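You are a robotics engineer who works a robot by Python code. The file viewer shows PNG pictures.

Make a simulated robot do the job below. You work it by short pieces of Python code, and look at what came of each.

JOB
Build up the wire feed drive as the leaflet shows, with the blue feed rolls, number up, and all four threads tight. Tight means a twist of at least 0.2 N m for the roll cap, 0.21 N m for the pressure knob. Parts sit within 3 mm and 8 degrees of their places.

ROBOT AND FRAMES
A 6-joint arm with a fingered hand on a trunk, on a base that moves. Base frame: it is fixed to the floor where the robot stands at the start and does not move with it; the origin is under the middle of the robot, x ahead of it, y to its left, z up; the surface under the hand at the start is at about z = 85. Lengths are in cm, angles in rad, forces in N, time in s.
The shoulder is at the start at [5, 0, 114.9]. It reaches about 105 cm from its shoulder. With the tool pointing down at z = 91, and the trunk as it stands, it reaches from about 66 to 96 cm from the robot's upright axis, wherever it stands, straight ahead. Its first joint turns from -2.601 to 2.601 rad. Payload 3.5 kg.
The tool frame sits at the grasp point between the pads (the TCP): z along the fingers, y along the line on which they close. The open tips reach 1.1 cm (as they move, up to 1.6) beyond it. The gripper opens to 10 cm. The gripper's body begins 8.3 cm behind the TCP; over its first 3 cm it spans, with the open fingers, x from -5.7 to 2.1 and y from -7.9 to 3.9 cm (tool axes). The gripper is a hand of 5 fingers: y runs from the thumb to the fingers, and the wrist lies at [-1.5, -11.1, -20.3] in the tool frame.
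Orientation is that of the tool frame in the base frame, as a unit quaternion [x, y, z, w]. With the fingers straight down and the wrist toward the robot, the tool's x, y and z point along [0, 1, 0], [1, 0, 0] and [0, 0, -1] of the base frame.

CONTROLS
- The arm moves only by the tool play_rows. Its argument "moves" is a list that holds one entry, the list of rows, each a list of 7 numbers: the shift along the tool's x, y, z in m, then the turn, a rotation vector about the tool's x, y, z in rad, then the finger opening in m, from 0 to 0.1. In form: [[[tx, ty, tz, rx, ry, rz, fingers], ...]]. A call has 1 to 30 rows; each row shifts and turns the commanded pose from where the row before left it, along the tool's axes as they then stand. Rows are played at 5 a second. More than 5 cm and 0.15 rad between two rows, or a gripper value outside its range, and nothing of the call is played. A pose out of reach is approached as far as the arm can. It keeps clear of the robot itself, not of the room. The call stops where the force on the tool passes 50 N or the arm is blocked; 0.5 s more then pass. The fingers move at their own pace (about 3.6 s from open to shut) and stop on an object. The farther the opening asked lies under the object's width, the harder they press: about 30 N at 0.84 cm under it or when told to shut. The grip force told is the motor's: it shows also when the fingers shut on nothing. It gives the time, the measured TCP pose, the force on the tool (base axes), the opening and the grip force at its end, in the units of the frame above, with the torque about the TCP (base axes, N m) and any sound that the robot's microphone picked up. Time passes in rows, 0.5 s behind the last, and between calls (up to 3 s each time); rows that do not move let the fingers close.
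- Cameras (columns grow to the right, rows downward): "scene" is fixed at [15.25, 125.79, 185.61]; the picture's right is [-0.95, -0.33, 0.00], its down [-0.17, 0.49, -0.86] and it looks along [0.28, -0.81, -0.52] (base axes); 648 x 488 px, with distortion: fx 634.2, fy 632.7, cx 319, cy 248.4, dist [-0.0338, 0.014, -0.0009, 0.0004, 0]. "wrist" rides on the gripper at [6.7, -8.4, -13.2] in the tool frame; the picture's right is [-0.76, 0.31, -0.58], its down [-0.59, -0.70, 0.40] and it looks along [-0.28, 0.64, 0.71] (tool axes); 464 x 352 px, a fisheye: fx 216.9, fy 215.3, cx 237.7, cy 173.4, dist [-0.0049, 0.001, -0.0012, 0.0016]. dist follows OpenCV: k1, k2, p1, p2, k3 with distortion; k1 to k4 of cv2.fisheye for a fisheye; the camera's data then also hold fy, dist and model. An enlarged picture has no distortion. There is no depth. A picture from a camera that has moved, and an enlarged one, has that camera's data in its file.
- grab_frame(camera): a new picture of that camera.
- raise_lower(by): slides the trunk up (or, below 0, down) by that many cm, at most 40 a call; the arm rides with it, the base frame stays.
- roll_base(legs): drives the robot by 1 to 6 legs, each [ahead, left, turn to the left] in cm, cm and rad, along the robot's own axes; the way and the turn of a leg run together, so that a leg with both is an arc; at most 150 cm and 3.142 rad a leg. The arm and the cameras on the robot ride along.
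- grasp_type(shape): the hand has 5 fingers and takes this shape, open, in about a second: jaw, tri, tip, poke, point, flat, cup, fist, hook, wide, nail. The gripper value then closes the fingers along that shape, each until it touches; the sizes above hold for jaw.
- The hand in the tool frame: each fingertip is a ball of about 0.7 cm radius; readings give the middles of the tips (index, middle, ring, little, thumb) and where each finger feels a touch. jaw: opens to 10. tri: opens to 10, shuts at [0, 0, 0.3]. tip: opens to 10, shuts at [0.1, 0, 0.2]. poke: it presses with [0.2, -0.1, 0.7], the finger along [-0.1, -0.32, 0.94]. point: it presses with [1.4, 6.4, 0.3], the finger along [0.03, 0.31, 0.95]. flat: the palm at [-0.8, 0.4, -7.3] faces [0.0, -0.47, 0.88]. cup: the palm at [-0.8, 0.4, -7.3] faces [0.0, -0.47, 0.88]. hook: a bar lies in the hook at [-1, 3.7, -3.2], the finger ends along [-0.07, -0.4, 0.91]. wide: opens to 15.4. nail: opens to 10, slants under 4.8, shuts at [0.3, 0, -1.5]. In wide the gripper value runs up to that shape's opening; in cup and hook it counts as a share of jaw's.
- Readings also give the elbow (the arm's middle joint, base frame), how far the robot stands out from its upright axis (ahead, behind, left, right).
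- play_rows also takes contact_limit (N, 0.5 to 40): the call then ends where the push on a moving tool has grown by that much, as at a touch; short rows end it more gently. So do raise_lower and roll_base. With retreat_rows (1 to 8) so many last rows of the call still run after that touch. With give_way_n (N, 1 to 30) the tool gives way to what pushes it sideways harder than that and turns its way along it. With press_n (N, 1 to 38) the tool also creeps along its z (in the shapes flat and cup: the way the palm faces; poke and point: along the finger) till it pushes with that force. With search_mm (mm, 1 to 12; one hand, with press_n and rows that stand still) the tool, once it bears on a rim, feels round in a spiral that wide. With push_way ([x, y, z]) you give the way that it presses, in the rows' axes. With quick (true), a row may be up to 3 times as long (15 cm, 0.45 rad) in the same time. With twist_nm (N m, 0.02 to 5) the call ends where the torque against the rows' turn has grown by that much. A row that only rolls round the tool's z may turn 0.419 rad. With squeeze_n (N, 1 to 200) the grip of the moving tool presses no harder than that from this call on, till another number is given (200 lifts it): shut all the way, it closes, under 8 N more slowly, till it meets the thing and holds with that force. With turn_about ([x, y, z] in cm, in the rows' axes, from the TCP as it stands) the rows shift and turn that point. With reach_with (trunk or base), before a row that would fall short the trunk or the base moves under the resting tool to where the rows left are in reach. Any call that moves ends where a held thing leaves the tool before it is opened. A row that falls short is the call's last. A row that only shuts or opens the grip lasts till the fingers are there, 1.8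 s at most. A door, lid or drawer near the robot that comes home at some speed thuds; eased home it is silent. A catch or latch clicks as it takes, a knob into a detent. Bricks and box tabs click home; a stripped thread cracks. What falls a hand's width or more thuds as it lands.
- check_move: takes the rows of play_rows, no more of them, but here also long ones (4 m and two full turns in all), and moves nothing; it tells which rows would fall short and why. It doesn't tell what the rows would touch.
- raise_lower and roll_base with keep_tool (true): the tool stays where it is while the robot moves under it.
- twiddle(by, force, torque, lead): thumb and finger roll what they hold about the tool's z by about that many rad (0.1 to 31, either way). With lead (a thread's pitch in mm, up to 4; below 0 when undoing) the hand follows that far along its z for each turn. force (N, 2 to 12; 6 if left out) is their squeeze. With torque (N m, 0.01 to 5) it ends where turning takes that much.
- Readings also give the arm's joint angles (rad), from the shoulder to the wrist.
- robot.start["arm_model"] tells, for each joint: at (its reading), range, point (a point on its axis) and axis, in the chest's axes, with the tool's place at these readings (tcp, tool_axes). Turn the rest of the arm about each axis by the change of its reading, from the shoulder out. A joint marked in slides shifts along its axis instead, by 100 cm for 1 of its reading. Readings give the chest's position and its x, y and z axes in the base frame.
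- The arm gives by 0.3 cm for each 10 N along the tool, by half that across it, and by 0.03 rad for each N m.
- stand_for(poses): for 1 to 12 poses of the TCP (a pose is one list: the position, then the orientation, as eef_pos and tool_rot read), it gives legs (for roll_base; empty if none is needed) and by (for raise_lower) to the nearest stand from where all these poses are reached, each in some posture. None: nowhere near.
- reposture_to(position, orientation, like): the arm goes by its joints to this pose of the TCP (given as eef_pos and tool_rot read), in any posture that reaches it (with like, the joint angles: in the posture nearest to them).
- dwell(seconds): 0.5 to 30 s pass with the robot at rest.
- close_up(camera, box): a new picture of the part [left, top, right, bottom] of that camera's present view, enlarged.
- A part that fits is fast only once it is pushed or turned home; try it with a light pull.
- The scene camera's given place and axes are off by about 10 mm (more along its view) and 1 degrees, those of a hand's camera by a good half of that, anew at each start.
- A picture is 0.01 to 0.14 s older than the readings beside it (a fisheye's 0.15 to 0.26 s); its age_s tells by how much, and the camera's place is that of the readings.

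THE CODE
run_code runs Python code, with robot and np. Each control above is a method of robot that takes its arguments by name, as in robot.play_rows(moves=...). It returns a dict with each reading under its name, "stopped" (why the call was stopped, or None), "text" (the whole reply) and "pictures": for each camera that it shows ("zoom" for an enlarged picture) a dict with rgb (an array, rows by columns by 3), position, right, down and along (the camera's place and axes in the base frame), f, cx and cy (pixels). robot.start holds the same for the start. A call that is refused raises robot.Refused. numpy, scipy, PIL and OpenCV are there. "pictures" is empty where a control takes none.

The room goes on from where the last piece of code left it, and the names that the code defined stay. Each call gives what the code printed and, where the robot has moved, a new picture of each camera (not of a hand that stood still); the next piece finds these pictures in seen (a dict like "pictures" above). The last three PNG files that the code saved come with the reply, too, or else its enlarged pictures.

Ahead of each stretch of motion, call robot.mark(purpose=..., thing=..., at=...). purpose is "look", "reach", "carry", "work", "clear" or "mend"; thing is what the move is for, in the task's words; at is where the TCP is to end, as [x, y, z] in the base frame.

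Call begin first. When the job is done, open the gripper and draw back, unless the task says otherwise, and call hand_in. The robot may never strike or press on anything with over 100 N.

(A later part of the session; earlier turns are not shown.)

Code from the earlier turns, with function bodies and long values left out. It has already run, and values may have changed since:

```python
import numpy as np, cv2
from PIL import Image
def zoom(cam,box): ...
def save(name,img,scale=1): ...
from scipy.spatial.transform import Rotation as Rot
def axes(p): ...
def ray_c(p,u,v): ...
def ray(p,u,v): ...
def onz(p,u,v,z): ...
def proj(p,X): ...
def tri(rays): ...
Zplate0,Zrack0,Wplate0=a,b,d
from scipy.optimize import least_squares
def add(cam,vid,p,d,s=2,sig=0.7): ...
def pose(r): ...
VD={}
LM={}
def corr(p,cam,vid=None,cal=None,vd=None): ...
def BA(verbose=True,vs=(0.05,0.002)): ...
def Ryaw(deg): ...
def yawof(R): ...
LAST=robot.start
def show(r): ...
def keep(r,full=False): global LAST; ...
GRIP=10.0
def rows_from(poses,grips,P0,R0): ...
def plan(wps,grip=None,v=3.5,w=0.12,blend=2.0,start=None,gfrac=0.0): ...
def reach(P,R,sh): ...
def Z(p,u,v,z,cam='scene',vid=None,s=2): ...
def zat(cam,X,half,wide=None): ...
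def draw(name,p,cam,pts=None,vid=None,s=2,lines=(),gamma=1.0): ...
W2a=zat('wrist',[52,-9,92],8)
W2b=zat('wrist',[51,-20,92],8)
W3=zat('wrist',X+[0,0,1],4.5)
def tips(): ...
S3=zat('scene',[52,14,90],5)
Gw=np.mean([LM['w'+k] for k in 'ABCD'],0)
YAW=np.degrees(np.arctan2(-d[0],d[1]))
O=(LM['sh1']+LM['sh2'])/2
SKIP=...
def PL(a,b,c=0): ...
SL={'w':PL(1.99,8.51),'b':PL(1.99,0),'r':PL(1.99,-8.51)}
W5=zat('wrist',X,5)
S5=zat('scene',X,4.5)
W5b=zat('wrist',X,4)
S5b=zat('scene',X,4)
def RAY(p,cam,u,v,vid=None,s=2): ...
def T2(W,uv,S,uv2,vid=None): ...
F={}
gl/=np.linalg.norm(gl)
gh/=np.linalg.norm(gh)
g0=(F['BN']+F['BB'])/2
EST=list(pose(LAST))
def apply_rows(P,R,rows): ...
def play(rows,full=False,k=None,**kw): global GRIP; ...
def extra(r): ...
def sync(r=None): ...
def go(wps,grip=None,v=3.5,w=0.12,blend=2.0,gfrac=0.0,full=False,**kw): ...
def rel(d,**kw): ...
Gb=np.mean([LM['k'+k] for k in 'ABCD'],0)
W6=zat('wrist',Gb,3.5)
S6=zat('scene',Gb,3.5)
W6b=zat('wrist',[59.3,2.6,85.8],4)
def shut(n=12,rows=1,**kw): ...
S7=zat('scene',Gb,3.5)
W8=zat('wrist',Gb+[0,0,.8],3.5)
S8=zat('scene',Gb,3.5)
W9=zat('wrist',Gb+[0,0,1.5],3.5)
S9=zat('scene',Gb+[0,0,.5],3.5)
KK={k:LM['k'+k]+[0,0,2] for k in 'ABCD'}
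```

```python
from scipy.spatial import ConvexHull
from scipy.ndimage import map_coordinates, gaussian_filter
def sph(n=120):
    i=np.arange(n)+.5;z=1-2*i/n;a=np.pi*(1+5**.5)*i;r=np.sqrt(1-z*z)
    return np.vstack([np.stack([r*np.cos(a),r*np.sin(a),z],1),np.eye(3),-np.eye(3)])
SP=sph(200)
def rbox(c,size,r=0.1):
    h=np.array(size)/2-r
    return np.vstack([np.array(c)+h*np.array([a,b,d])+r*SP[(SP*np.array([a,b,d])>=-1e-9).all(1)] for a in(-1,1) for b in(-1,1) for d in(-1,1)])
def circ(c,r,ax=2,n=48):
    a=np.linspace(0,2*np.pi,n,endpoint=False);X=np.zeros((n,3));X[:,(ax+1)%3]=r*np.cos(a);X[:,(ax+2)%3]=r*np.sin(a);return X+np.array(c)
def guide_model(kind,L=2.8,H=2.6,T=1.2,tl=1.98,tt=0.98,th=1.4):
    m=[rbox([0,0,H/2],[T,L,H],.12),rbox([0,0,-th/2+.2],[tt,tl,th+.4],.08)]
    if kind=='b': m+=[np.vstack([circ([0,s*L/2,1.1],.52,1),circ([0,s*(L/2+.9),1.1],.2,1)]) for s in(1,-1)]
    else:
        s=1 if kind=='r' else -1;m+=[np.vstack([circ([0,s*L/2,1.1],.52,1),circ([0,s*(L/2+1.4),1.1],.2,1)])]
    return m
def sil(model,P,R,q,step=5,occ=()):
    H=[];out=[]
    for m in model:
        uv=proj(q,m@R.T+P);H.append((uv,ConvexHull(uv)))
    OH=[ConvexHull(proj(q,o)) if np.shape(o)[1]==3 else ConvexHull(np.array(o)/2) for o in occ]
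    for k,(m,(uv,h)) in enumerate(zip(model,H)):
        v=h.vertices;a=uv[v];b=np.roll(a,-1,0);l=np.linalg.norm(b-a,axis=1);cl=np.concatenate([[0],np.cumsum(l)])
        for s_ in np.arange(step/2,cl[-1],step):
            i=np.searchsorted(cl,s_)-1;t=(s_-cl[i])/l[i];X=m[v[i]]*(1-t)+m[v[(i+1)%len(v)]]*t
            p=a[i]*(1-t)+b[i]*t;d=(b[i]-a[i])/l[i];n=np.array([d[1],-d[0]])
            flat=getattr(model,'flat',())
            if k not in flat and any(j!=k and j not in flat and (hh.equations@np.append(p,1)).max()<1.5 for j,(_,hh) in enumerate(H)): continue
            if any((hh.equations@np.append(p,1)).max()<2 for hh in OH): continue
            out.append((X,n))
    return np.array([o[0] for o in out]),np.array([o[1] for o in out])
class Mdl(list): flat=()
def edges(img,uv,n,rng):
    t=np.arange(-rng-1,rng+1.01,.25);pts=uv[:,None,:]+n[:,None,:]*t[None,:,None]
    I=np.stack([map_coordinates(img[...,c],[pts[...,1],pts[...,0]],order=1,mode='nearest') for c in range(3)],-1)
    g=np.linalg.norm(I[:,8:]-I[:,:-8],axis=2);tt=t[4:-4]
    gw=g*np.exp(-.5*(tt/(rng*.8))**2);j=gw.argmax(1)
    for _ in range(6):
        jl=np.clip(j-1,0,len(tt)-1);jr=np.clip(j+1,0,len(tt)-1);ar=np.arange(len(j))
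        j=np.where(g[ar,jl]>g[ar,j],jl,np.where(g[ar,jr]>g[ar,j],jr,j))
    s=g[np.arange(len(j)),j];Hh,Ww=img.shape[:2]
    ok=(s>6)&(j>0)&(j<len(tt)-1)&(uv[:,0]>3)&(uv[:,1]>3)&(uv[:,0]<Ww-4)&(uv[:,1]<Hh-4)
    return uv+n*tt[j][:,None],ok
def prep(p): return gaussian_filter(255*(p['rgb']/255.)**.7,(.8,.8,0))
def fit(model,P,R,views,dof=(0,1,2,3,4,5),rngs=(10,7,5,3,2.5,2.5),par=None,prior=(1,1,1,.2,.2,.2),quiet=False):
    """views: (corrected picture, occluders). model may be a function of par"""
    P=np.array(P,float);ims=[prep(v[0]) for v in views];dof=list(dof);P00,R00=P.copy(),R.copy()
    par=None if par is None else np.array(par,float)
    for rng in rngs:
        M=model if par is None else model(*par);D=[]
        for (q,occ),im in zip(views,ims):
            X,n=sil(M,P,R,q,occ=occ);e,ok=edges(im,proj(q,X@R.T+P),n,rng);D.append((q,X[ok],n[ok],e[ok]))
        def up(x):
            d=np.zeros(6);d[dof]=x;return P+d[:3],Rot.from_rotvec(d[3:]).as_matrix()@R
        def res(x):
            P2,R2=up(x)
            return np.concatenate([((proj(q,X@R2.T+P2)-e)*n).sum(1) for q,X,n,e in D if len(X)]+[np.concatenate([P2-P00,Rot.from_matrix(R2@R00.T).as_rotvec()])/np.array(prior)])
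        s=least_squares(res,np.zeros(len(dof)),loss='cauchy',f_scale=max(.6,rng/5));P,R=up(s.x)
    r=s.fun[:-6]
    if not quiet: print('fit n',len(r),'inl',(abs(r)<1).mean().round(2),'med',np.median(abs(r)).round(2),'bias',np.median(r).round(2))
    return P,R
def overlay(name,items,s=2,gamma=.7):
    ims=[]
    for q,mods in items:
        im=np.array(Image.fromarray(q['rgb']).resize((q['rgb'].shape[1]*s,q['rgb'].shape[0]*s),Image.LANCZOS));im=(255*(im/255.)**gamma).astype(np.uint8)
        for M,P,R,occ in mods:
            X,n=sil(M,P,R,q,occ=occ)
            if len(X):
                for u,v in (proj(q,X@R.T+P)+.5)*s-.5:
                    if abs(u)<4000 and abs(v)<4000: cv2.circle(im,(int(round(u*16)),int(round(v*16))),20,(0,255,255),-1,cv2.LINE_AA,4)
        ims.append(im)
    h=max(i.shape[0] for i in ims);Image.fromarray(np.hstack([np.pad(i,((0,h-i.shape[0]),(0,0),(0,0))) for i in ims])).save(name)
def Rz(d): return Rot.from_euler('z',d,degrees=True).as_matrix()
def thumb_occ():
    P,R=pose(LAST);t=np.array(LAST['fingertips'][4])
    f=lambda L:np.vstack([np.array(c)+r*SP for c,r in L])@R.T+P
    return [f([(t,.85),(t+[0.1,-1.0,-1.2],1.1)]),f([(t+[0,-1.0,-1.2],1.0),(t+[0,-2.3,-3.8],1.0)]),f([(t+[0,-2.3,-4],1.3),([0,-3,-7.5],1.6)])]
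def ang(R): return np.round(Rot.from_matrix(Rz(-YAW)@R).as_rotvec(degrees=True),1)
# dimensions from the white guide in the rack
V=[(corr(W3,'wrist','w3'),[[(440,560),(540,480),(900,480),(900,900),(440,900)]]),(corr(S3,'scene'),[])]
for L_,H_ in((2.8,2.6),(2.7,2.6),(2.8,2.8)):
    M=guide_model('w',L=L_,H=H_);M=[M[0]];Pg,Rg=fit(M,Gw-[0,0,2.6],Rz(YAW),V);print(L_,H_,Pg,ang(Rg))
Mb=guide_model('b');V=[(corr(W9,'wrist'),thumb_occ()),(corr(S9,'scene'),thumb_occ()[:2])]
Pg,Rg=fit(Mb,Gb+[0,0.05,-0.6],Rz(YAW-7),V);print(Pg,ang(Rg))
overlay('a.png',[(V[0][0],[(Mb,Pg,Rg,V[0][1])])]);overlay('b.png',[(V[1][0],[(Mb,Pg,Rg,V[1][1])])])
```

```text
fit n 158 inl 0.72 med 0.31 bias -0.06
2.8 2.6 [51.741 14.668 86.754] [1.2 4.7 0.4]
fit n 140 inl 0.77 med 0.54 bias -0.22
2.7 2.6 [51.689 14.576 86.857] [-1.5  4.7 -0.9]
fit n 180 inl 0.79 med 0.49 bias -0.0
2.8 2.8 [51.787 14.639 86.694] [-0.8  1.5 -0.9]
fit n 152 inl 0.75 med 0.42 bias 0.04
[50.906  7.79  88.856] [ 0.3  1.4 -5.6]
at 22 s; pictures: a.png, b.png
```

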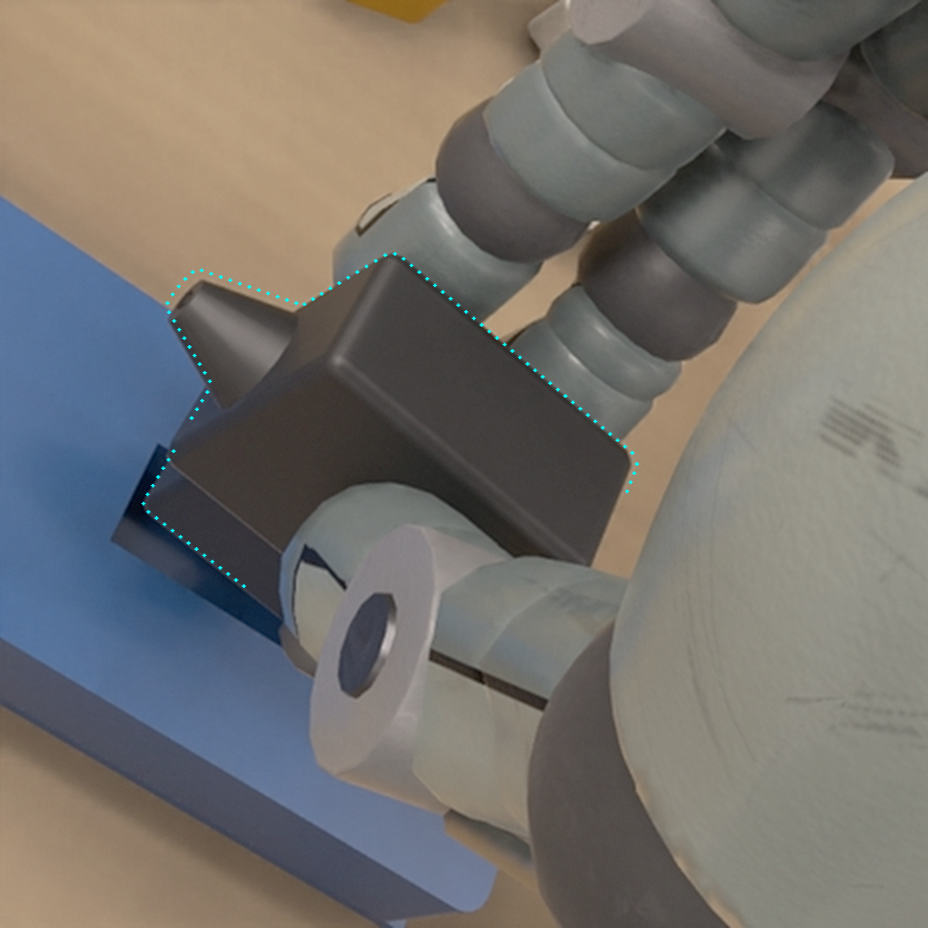

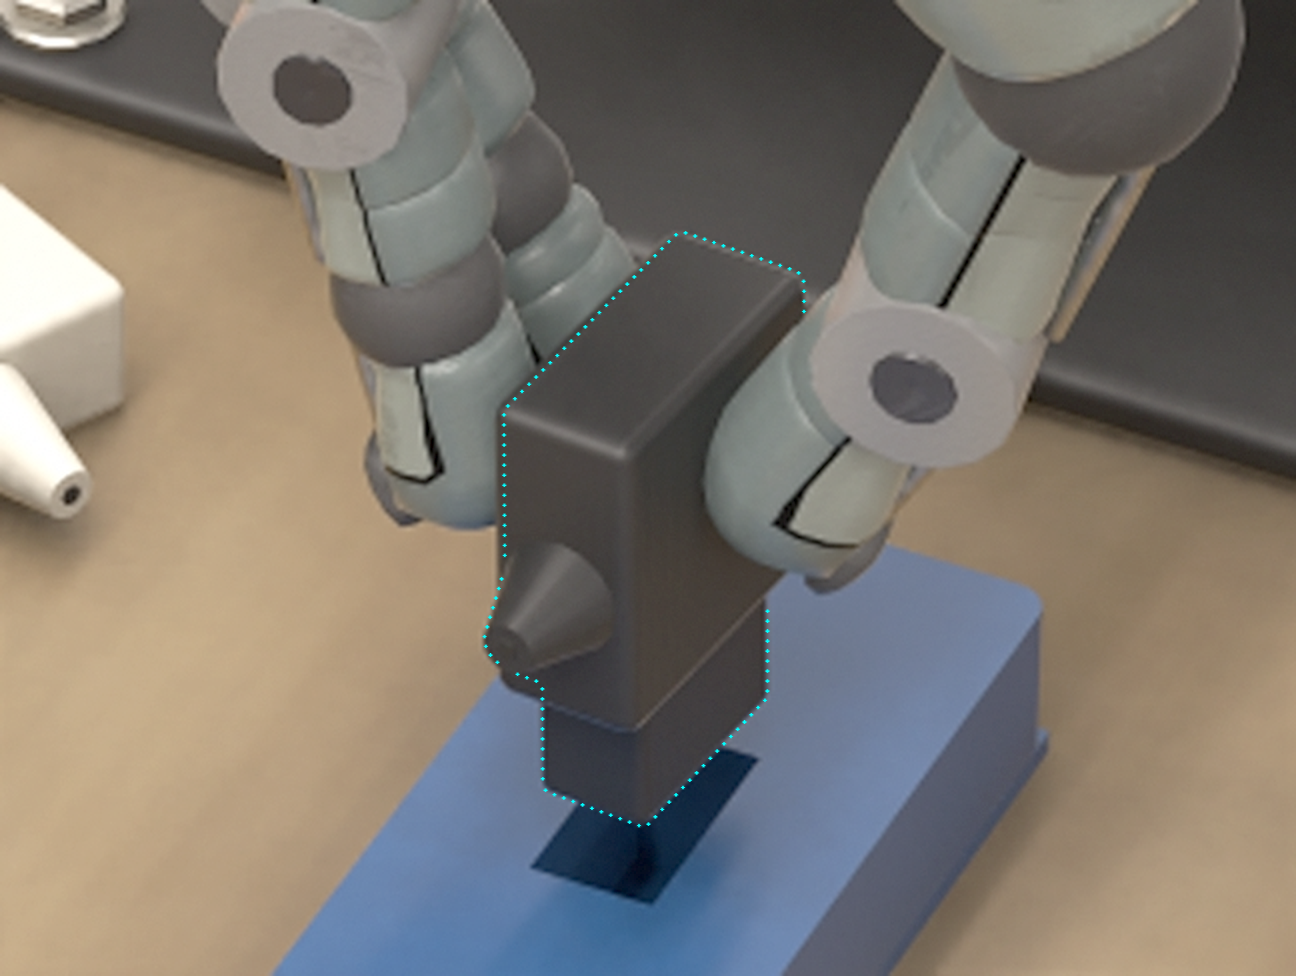

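```python
def sil_idx(model,P,R,q,step=5,occ=()):
    H=[];out=[];flat=getattr(model,'flat',());off=np.concatenate([[0],np.cumsum([len(m) for m in model])])
    for m in model:
        uv=proj(q,m@R.T+P);H.append((uv,ConvexHull(uv)))
    OH=[ConvexHull(proj(q,o)) if np.shape(o)[1]==3 else ConvexHull(np.array(o)/2) for o in occ]
    Hh,Ww=q['rgb'].shape[:2]
    for k,(m,(uv,h)) in enumerate(zip(model,H)):
        if uv[:,0].max()<0 or uv[:,1].max()<0 or uv[:,0].min()>Ww or uv[:,1].min()>Hh or np.ptp(uv)>5000: continue
        v=h.vertices;a=uv[v];b=np.roll(a,-1,0);l=np.linalg.norm(b-a,axis=1);cl=np.concatenate([[0],np.cumsum(l)])
        for s_ in np.arange(step/2,cl[-1],step):
            i=np.searchsorted(cl,s_)-1;t=(s_-cl[i])/l[i]
            p=a[i]*(1-t)+b[i]*t;d=(b[i]-a[i])/l[i];n=np.array([d[1],-d[0]]);ph=np.append(p,1)
            inner=k in getattr(model,'inner',())
            if not inner and any(j!=k and j not in flat and (hh.equations@ph).max()<1.0 for j,(_,hh) in enumerate(H)): continue
            if any((hh.equations@ph).max()<2 for hh in OH): continue
            out.append((off[k]+v[i],off[k]+v[(i+1)%len(v)],t,n[0],n[1]))
    return np.array(out).reshape(-1,5)
def Xof(model,I):
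    A=np.vstack(model);return A[I[:,0].astype(int)]*(1-I[:,2:3])+A[I[:,1].astype(int)]*I[:,2:3]
def sil(model,P,R,q,step=5,occ=()):
    I=sil_idx(model,P,R,q,step,occ);return Xof(model,I),I[:,3:]
def fit(model,P,R,views,dof=(0,1,2,3,4,5),rngs=(10,7,5,4,3,2.5),par=None,prior=(1,1,1,.2,.2,.2),quiet=False,loose=0.0):
    """views: (corrected picture, occluders). model may be a function of par. loose: sd (cm) of a free shift of the first view"""
    P=np.array(P,float);ims=[prep(v[0]) for v in views];dof=list(dof);P00,R00=P.copy(),R.copy()
    f=model if par is not None else (lambda:model);par=np.array([] if par is None else par,float);par0=par.copy();sh=np.zeros(3);nd=len(dof)
    for rng in rngs:
        M=f(*par);D=[]
        for k,((q,occ),im) in enumerate(zip(views,ims)):
            o=sh if k==0 else 0
            I=sil_idx(M,P+o,R,q,occ=occ)
            if len(I): e,ok=edges(im,proj(q,Xof(M,I)@R.T+P+o),I[:,3:],rng);D.append((k,q,I[ok],e[ok]))
        def up(x):
            d=np.zeros(6);d[dof]=x[:nd];return P+d[:3],Rot.from_rotvec(d[3:]).as_matrix()@R,sh+x[nd:nd+3]*loose,par+x[nd+3:]
        def res(x):
            P2,R2,s2,p2=up(x);M2=f(*p2)
            return np.concatenate([((proj(q,Xof(M2,I)@R2.T+P2+(s2 if k==0 else 0))-e)*I[:,3:]).sum(1) for k,q,I,e in D if len(I)]+[np.concatenate([P2-P00,Rot.from_matrix(R2@R00.T).as_rotvec()])/np.array(prior),s2/loose*.5 if loose else x[nd:nd+3],(p2-par0)/.3])
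        s=least_squares(res,np.zeros(nd+3+len(par)),loss='cauchy',f_scale=max(.6,rng/5));P,R,sh,par=up(s.x)
    r=s.fun[:-(9+len(par))]
    if not quiet: print('fit n',len(r),'inl',(abs(r)<1).mean().round(2),'med',np.median(abs(r)).round(2),'bias',np.median(r).round(2),'shift',sh,'par',par)
    return P,R
def guide_model(kind,L=2.8,H=2.7,T=1.2,tl=1.98,tt=0.98,th=1.3,nz=1.1,nl=None):
    m=[rbox([0,0,H/2],[T,L,H],.12),rbox([0,0,-th/2+.2],[tt,tl,th+.4],.08)]
    nl=nl or (.9 if kind=='b' else 1.4)
    return m+[np.vstack([circ([0,s*L/2,nz],.52,1),circ([0,s*(L/2+nl),nz],.2,1)]) for s in {'b':(1,-1),'r':(1,),'w':(-1,)}[kind]]
S10=zat('scene',[59.3,2.6,85.8],4)
def frame(y,z):
    y=np.array(y,float);z=np.array(z,float);z/=np.linalg.norm(z);y-=z*(y@z);y/=np.linalg.norm(y);return np.array([np.cross(y,z),y,z]).T
Rw=frame(-gl*[1,1,0],gh*[1,1,0]);yo=[(0,575),(525,605),(525,976),(0,976)]
Vw=[(corr(S5b,'scene'),[yo])]
Pw,Rw=fit(lambda *a:guide_model('w',*a),[g0[0],g0[1],85.6],Rw,Vw,dof=(0,1,5),par=[2.8,2.7,1.2,1.98,.98,1.3,1.1,1.4],rngs=(20,14,10,7,5,3,2.5));print(Pw,Rw)
Pw2,Rw2=fit(lambda *a:guide_model('w',*a),[g0[0],g0[1],85.6],Rw,[(corr(W5b,'wrist','w5'),[])],dof=(0,1,5),par=[2.8,2.7,1.2,1.98,.98,1.3,1.1,1.4],rngs=(20,14,10,7,5,3,2.5));print(Pw2,Rw2)
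Pg,Rg=fit(lambda *a:guide_model('b',*a),Pg-[0,0,.1],Rg,V,par=[2.8,2.7,1.2,1.98,.98,1.3,1.1,.9],loose=.1);print(Pg,ang(Rg))
overlay('a.png',[(corr(S10,'scene'),[(guide_model('w'),Pw,Rw,[])])])
```

```text
fit n 136 inl 0.93 med 0.27 bias 0.0 shift [0. 0. 0.] par [2.774 2.777 1.283 2.044 0.918 1.17  1.168 1.359]
[59.985  3.513 85.6  ] [[ 0.     0.829 -0.56 ]
 [ 0.    -0.56  -0.829]
 [-1.     0.     0.   ]]
fit n 153 inl 0.87 med 0.25 bias 0.0 shift [0. 0. 0.] par [2.789 2.816 1.288 2.012 0.981 1.274 1.227 1.204]
[60.447  3.445 85.6  ] [[ 0.     0.789 -0.614]
 [ 0.    -0.614 -0.789]
 [-1.     0.     0.   ]]
fit n 215 inl 0.93 med 0.24 bias -0.01 shift [-0.009  0.038 -0.056] par [2.772 2.801 1.249 1.932 0.977 1.231 1.183 0.813]
[50.935  7.715 88.61 ] [-0.2  1.7 -6.6]
at 22 s; pictures: a.png
```

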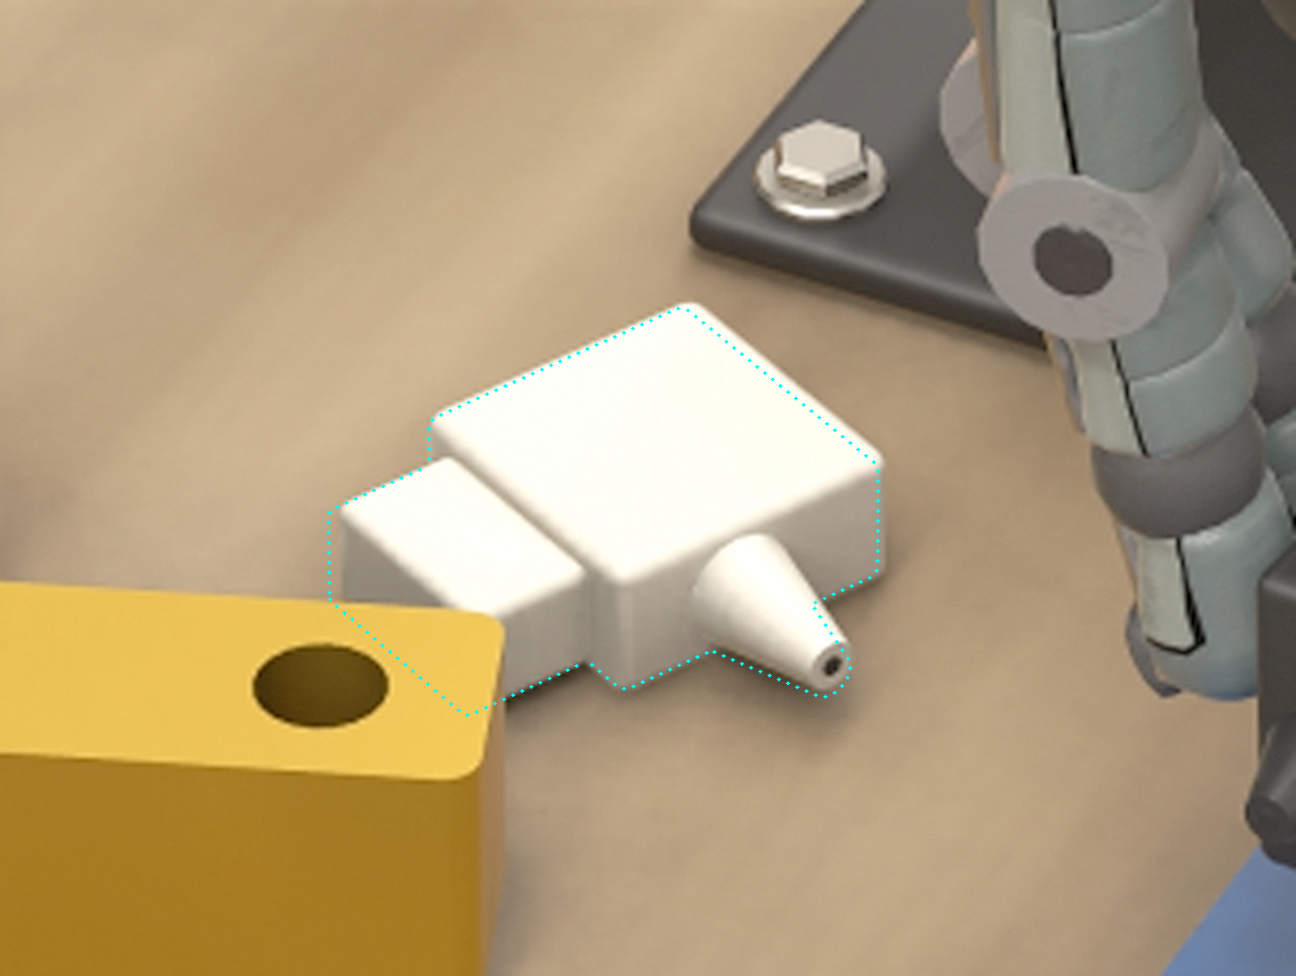

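```python
_gm=guide_model
GM={k:_gm(k,2.78,2.8,1.26,1.96,.98,1.22,1.19,.81 if k=='b' else 1.3) for k in 'wbr'}
def tool_for(Pg,Rg,Pt,Rt):
    """tool pose that brings the held part from (Pg,Rg) to (Pt,Rt)"""
    D=Rt@Rg.T;return np.array(Pt)+D@(EST[0]-Pg),D@EST[1]
RP=Rz(YAW);O[2]=LM['hole'][2];O[:2]=((LM['sh1']+LM['sh2'])/2)[:2]
SL={'w':PL(1.99,8.51),'b':PL(1.99,0),'r':PL(1.99,-8.51)}
def rect(c,a,b): return np.array([[c[0]+i*a/2,c[1]+j*b/2,c[2]] for i,j in((1,1),(1,-1),(-1,-1),(-1,1))])
PM=Mdl([rect([1.99,y,0],1.04,2.06) for y in(8.51,0,-8.51)]+[circ([1.995,11.715,0],.875)]+[np.vstack([circ([0,y,0],1.41),circ([0,y,.55],1.41)]) for y in(4.01,-4.01)]);PM.flat=(0,1,2,3)
Pt,Rt=tool_for(Pg,Rg,SL['b']+[0,0,1.65],RP)
go([(EST[0]+[0,-1.5,6.5],None),(Pt+[0.3,4,2.2],Rt),(Pt+[0,0.3,1.5],None),(Pt,None)],v=2.5,blend=1.5,full=True)
X=SL['b']+[0,0,2]
W=zat('wrist',X+[-.5,0,0],6);S=zat('scene',X,4.5)
V=[(corr(W,'wrist'),thumb_occ()),(corr(S,'scene'),thumb_occ()[:2])]
Pg,Rg=fit(GM['b'],SL['b']+[0,0,1.65],RP,V,loose=.1,rngs=(14,10,7,5,4,3,2.5));print(RP.T@(Pg-SL['b']),ang(Rg))
for n,v in zip('ab',V): overlay(n+'.png',[(v[0],[(GM['b'],Pg,Rg,v[1]),(PM,O,RP,v[1])])])
```

```text
t 25.5 P [ 50.4  -15.41  95.27] yaw -0.5 z [ 0.037  0.003 -0.999] F [0.6, -1.2, -0.1] T [0.02, 0.02, -0.03] w 0.86 gf 6.0 stop None
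   meas-cmd [0.18  0.054 0.134]
   ['fingertips: [[0.77, 1.23, 0.42], [-0.8, 1.01, 0.35], [-2.26, -1.93, -5.46], [-3.17, -1.73, -6.29], [0.07, -1.44, 0.26]]', 'touch: [[0.79, 0.64, 0.33], [-0.69, 0.55, 0.45], -, -, [0.06, -0.82, 0.26]]', 'joint angles: [0.337, 1.576, 0.0, 0.031, 0.257, -0.937, -0.41]', "joints allow a turn about the tool's z of: [2.443, -1.92]"]
fit n 148 inl 0.94 med 0.25 bias -0.0 shift [-0.074  0.674  0.445] par []
[ 0.41  -0.802  1.082] [-2.1 -2.1  1.5]
at 26 s; pictures: scene, wrist, a.png, b.png
```

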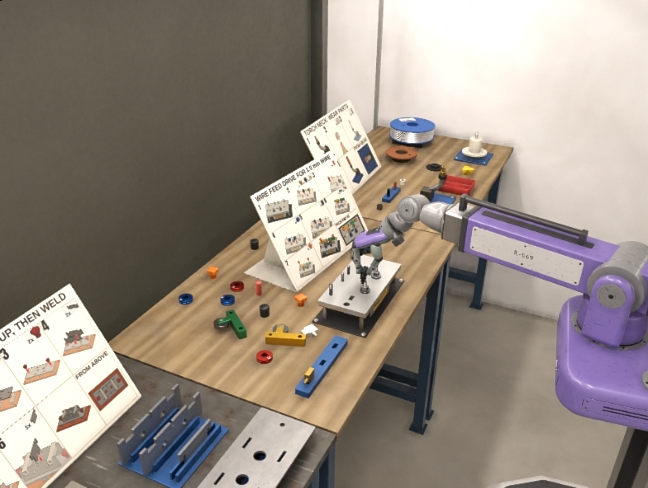

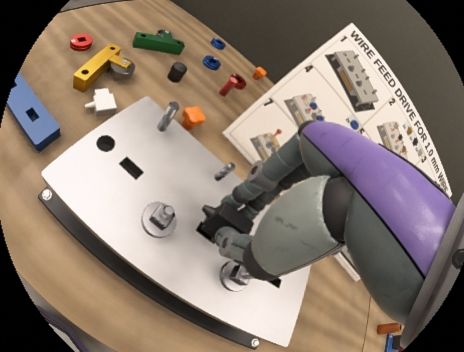

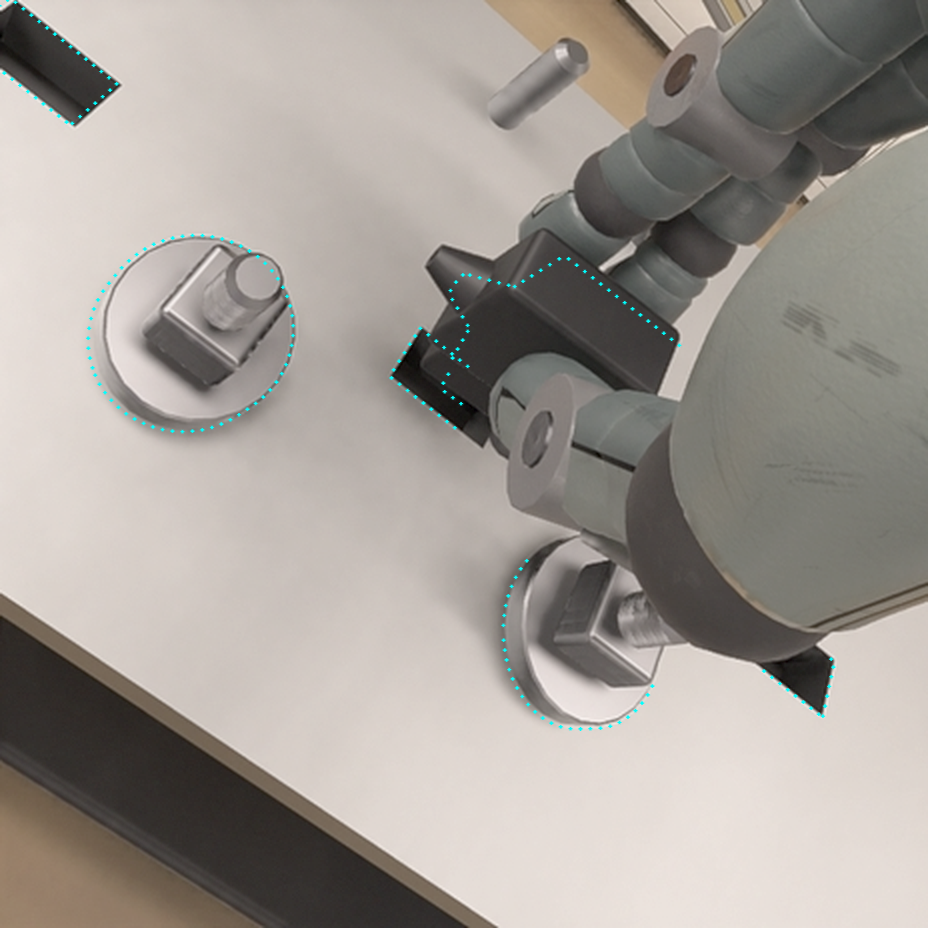

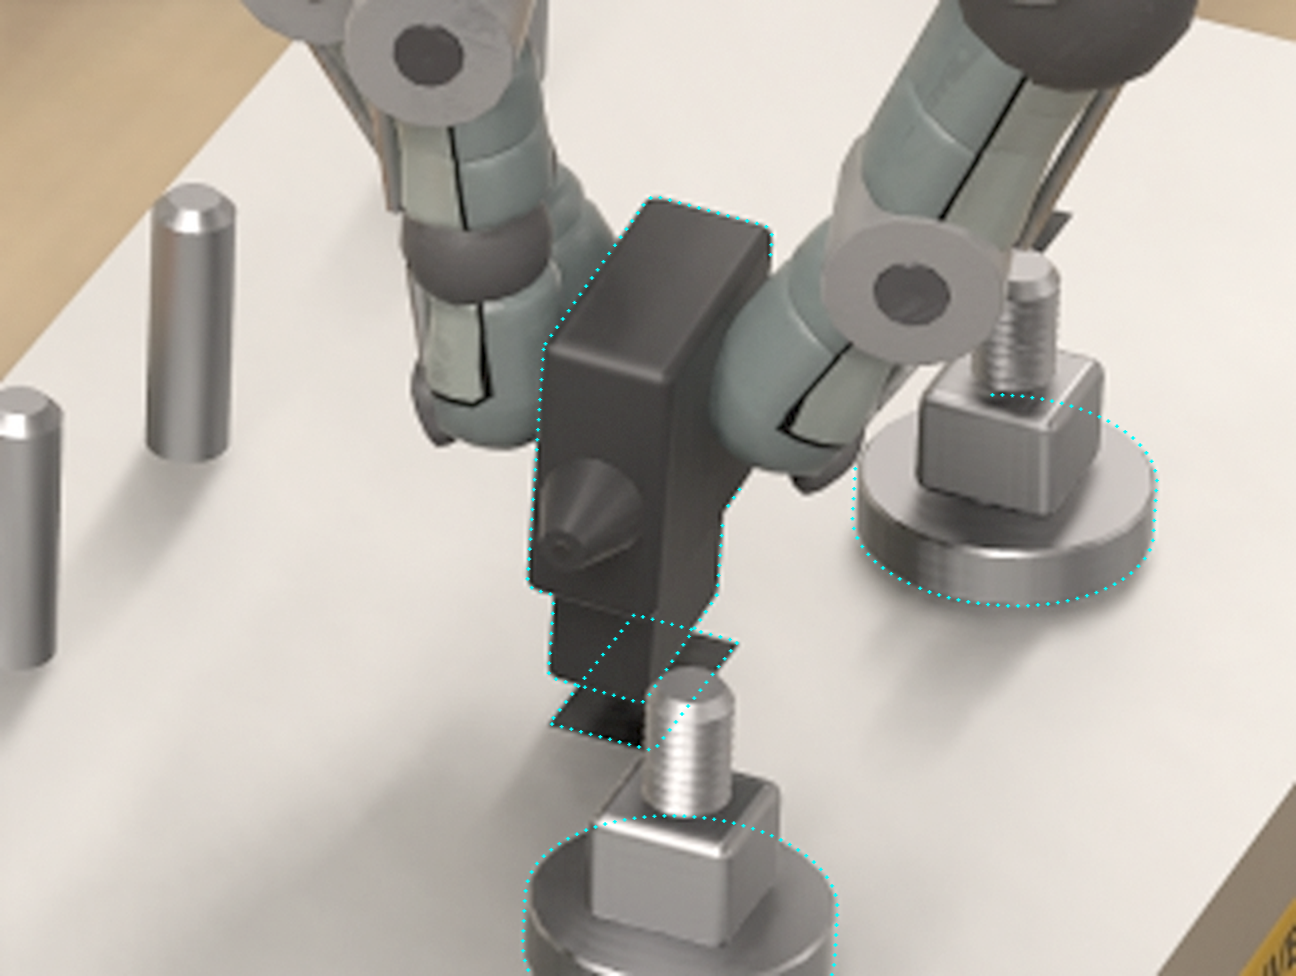

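```python
def plate_model(fr=1.38,fh=.55,hr=.87,sa=1.04,sb=2.06):
    M=Mdl([rect([1.99,y,0],sa,sb) for y in(8.51,0,-8.51)]+[circ([1.995,11.715,0],hr)]+[np.vstack([circ([0,y,0],fr),circ([0,y,fh],fr)]) for y in(4.01,-4.01)]);M.flat=(0,1,2,3);return M
Op,Rp=fit(plate_model,O,RP,[(corr(W2a,'wrist','w2'),[]),(corr(W2b,'wrist','w2'),[]),(corr(S5,'scene'),[]),(corr(Zplate0,'scene'),[]),(corr(W5,'wrist','w5'),[])],par=[1.38,.55,.87,1.04,2.06],dof=(0,1,2,5),rngs=(4,3,2.5));print(Op-O,ang(Rp))
def place(M,P,R): return [m@R.T+P for m in M]
def localise(W,M,P,R,occ,rngs=(8,5,4,3,2.5),quiet=False):
    q=corr(W,'wrist');P2,R2=fit(M,P,R,[(q,occ)],dof=(0,1,2),rngs=rngs,prior=(.1,.1,.1,1,1,1),quiet=quiet)
    q['position']=q['position']-(P2-P);print('  view shift',-(P2-P));q['dP']=-(P2-P);return q
PM=plate_model()
g=place(GM['b'],SL['b']+[0,0,1.65],RP)
q=localise(W,PM,O,RP,thumb_occ()+g)
V=[(q,thumb_occ()),(corr(S,'scene'),thumb_occ()[:2])]
Pg,Rg=fit(GM['b'],SL['b']+[0.2,0,1.65],RP,V,rngs=(14,10,7,5,4,3,2.5));print(RP.T@(Pg-SL['b']),ang(Rg),'tenon end',RP.T@(Pg-1.22*Rg[:,2]-SL['b']))
for n,v in zip('ab',V): overlay(n+'.png',[(v[0],[(GM['b'],Pg,Rg,v[1]),(PM,O,RP,v[1])])])
```

```text
fit n 802 inl 0.85 med 0.26 bias 0.01 shift [0. 0. 0.] par [1.39  0.574 0.841 1.058 2.055]
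[-0.003  0.021  0.006] [ 0.   0.  -0.1]
fit n 136 inl 0.82 med 0.28 bias -0.25 shift [0. 0. 0.] par []
  view shift [-0.045  0.025  0.044]
fit n 142 inl 0.75 med 0.48 bias 0.05 shift [0. 0. 0.] par []
[ 0.153 -0.124  1.536] [-2.2 -2.2  1.7] tenon end [ 0.2   -0.17   0.318]
at 26 s; pictures: a.png, b.png
```

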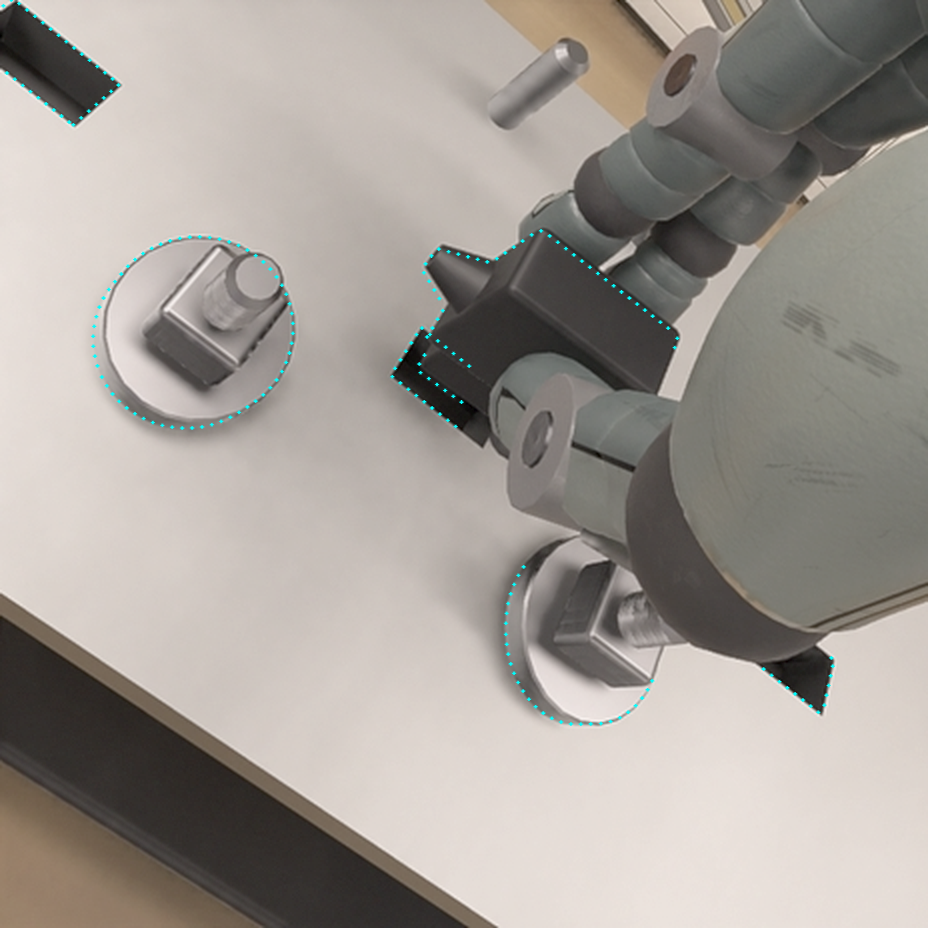

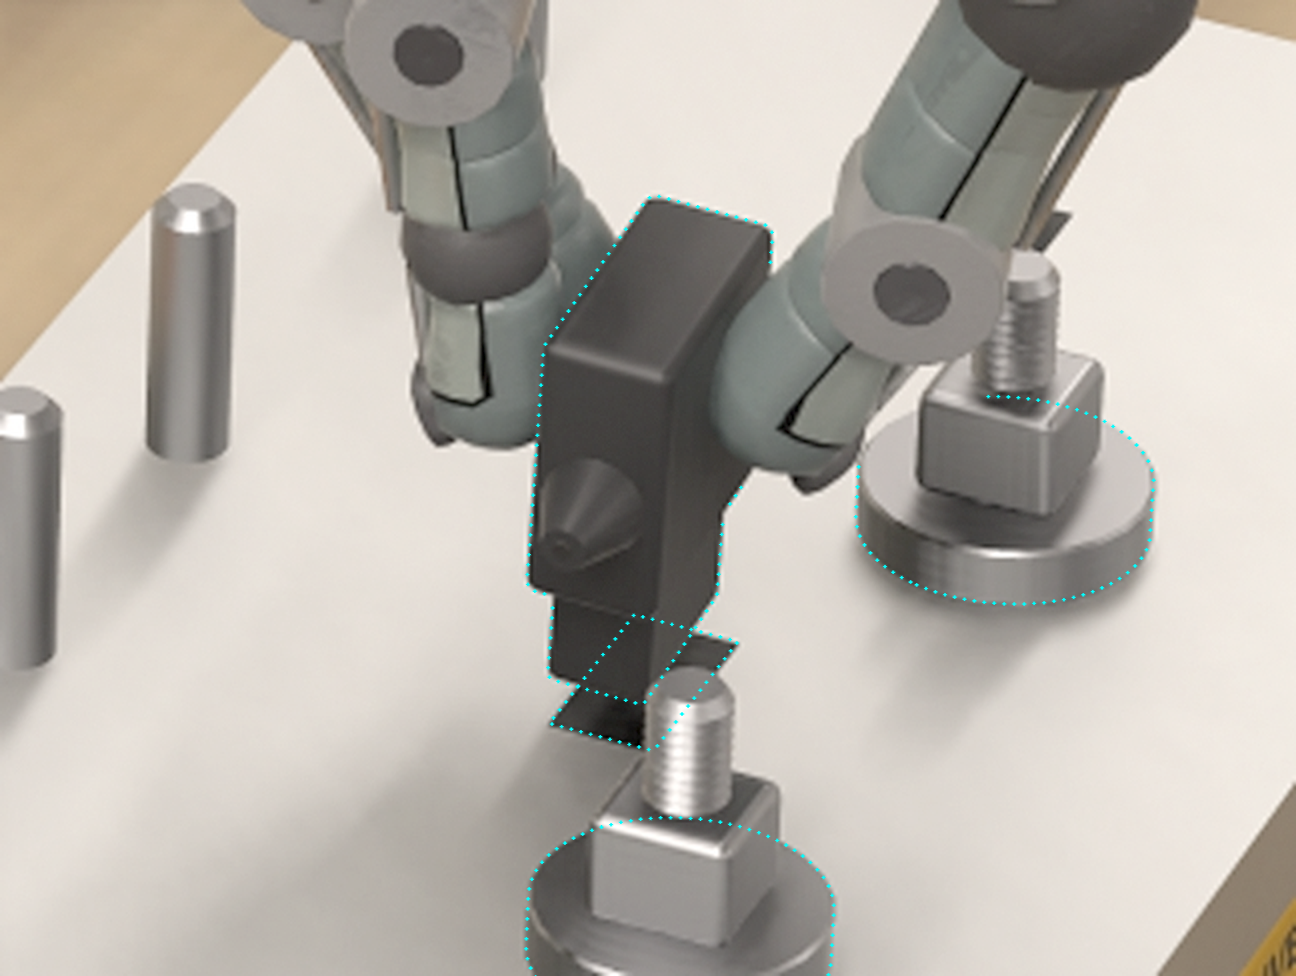

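```python
O=Op.copy();YAW=YAW-0.07;RP=Rz(YAW);ex,ey=RP[:,0],RP[:,1]
SL={'w':PL(1.99,8.51),'b':PL(1.99,0),'r':PL(1.99,-8.51)}
PM=plate_model(1.39,.58,.845,1.055,2.055)
DONE=[]
def measure(M,P0,R0,target,end=0.0,half=6,ref=None,dof=(0,1,2,3,4,5),socc=(),wocc=(),rngs=(12,9,7,5,4,3,2.5),pics=None):
    global W,S,V
    X=np.array(P0)+[0,0,.3]
    if pics is None: W=zat('wrist',X+[-.5,0,0],half);S=zat('scene',X,max(4.5,half*.7))
    ref=ref or PM;oc=[m for d in DONE for m in d]
    q=localise(W,ref,O,RP,thumb_occ()+place(M,P0,R0)+oc+list(wocc))
    V=[(q,thumb_occ()+list(wocc)),(corr(S,'scene'),thumb_occ()[:2]+list(socc))]
    Pg,Rg=fit(M,P0,R0,V,rngs=rngs,dof=dof);print('offset',RP.T@(Pg-target),'angles',ang(Rg),'end',RP.T@(Pg-end*Rg[:,2]-target))
    for n,v in zip('ab',V): overlay(n+'.png',[(v[0],[(M,Pg,Rg,v[1]),(ref,O,RP,v[1]+place(M,Pg,Rg)+oc)])])
    return Pg,Rg
go([tool_for(Pg,Rg,SL['b']+[0,0,1.38],RP)],v=.3,w=.04,k=0)
Pg,Rg=measure(GM['b'],SL['b']+[0,0,1.38],RP,SL['b'],1.22)
```

```text
t 26.5 P [ 50.12 -15.28  94.98] yaw -2.1 z [-0.002  0.04  -0.999] F [-0.5, 0.5, -0.8] T [0.01, 0.03, -0.01] w 0.86 gf 6.5 stop None
   meas-cmd [-0.086  0.096 -0.048]
fit n 87 inl 0.72 med 0.49 bias 0.15 shift [0. 0. 0.] par []
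  view shift [-0.098  0.005  0.134]
fit n 138 inl 0.79 med 0.47 bias 0.09 shift [0. 0. 0.] par []
offset [-0.091 -0.041  1.357] angles [0.2 0.4 0.3] end [-0.098 -0.036  0.137]
at 27 s; pictures: scene, wrist, a.png, b.png
```

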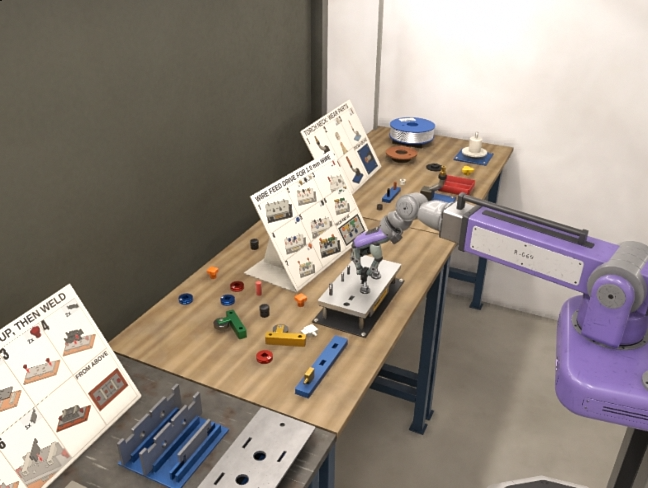

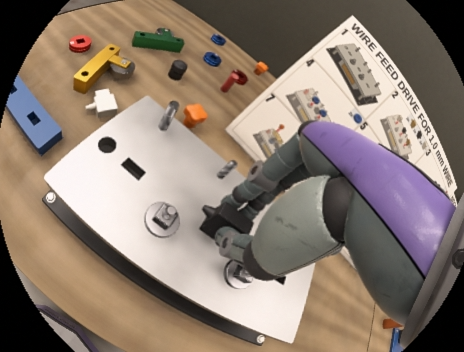

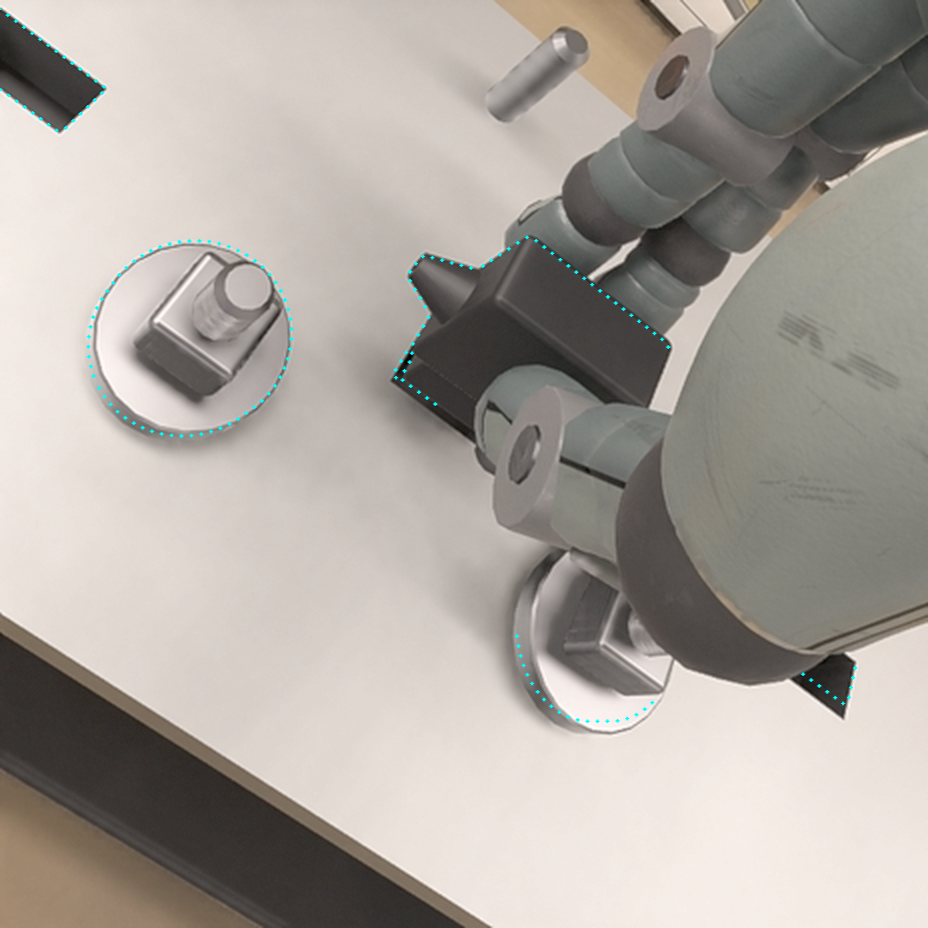

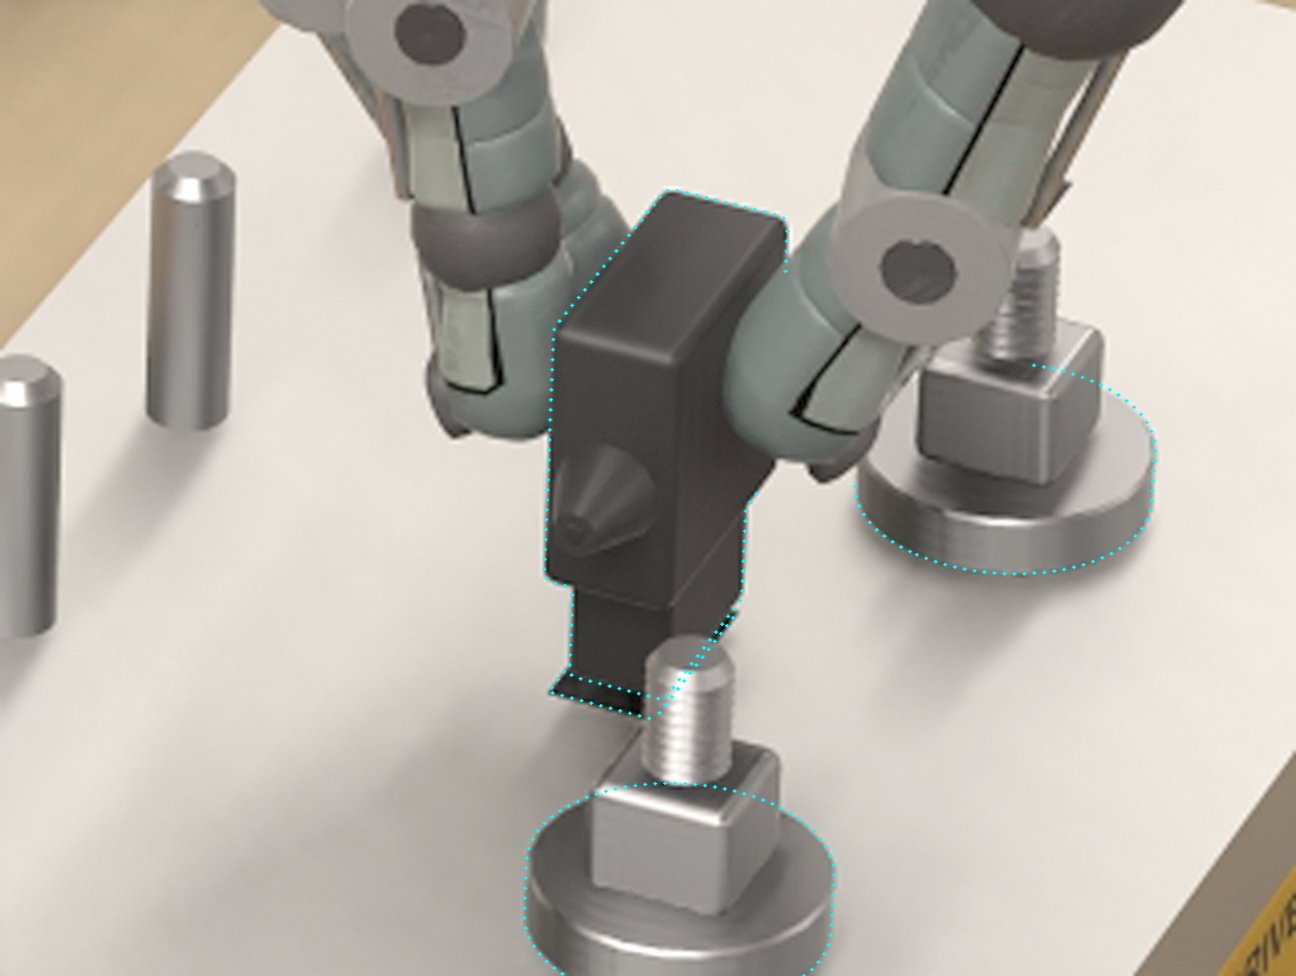

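```python
def localise(W,M,P,R,occ,rngs=(8,6,5,4,3,2.5),quiet=False,more=()):
    q=corr(W,'wrist');C=pose(LAST)[0];M2=Mdl([m@R.T+P-C for m in M]);M2.flat=getattr(M,'flat',())
    P2,R2=fit(M2,C,np.eye(3),[(q,occ)]+[(corr(w,'wrist'),occ) for w in more],rngs=rngs,prior=(.1,.1,.1,.002,.002,.002),quiet=quiet)
    q['position']=C+R2.T@(q['position']-P2)
    for k in('right','down','along'): q[k]=R2.T@q[k]
    print('  view shift',-(P2-C),Rot.from_matrix(R2.T).as_rotvec());q['dP']=-(P2-C);return q
keep(robot.dwell(seconds=0.5))
Pg,Rg=measure(GM['b'],Pg,Rg,SL['b'],1.22,half=7)
```

```text
t 27.0 P [ 50.15 -15.35  95.08] yaw -2.1 z [-0.002  0.04  -0.999] F [0.0, 0.2, 0.1] T [0.02, 0.01, -0.01] w 0.86 gf 5.6 stop None
fit n 103 inl 0.89 med 0.23 bias -0.01 shift [0. 0. 0.] par []
  view shift [-0.075 -0.019 -0.07 ] [0.004 0.    0.001]
fit n 130 inl 0.92 med 0.26 bias 0.02 shift [0. 0. 0.] par []
offset [-0.048  0.011  1.388] angles [-0.4  0.2  0.3] end [-0.052  0.003  0.168]
at 27 s; pictures: scene, wrist, a.png, b.png
```

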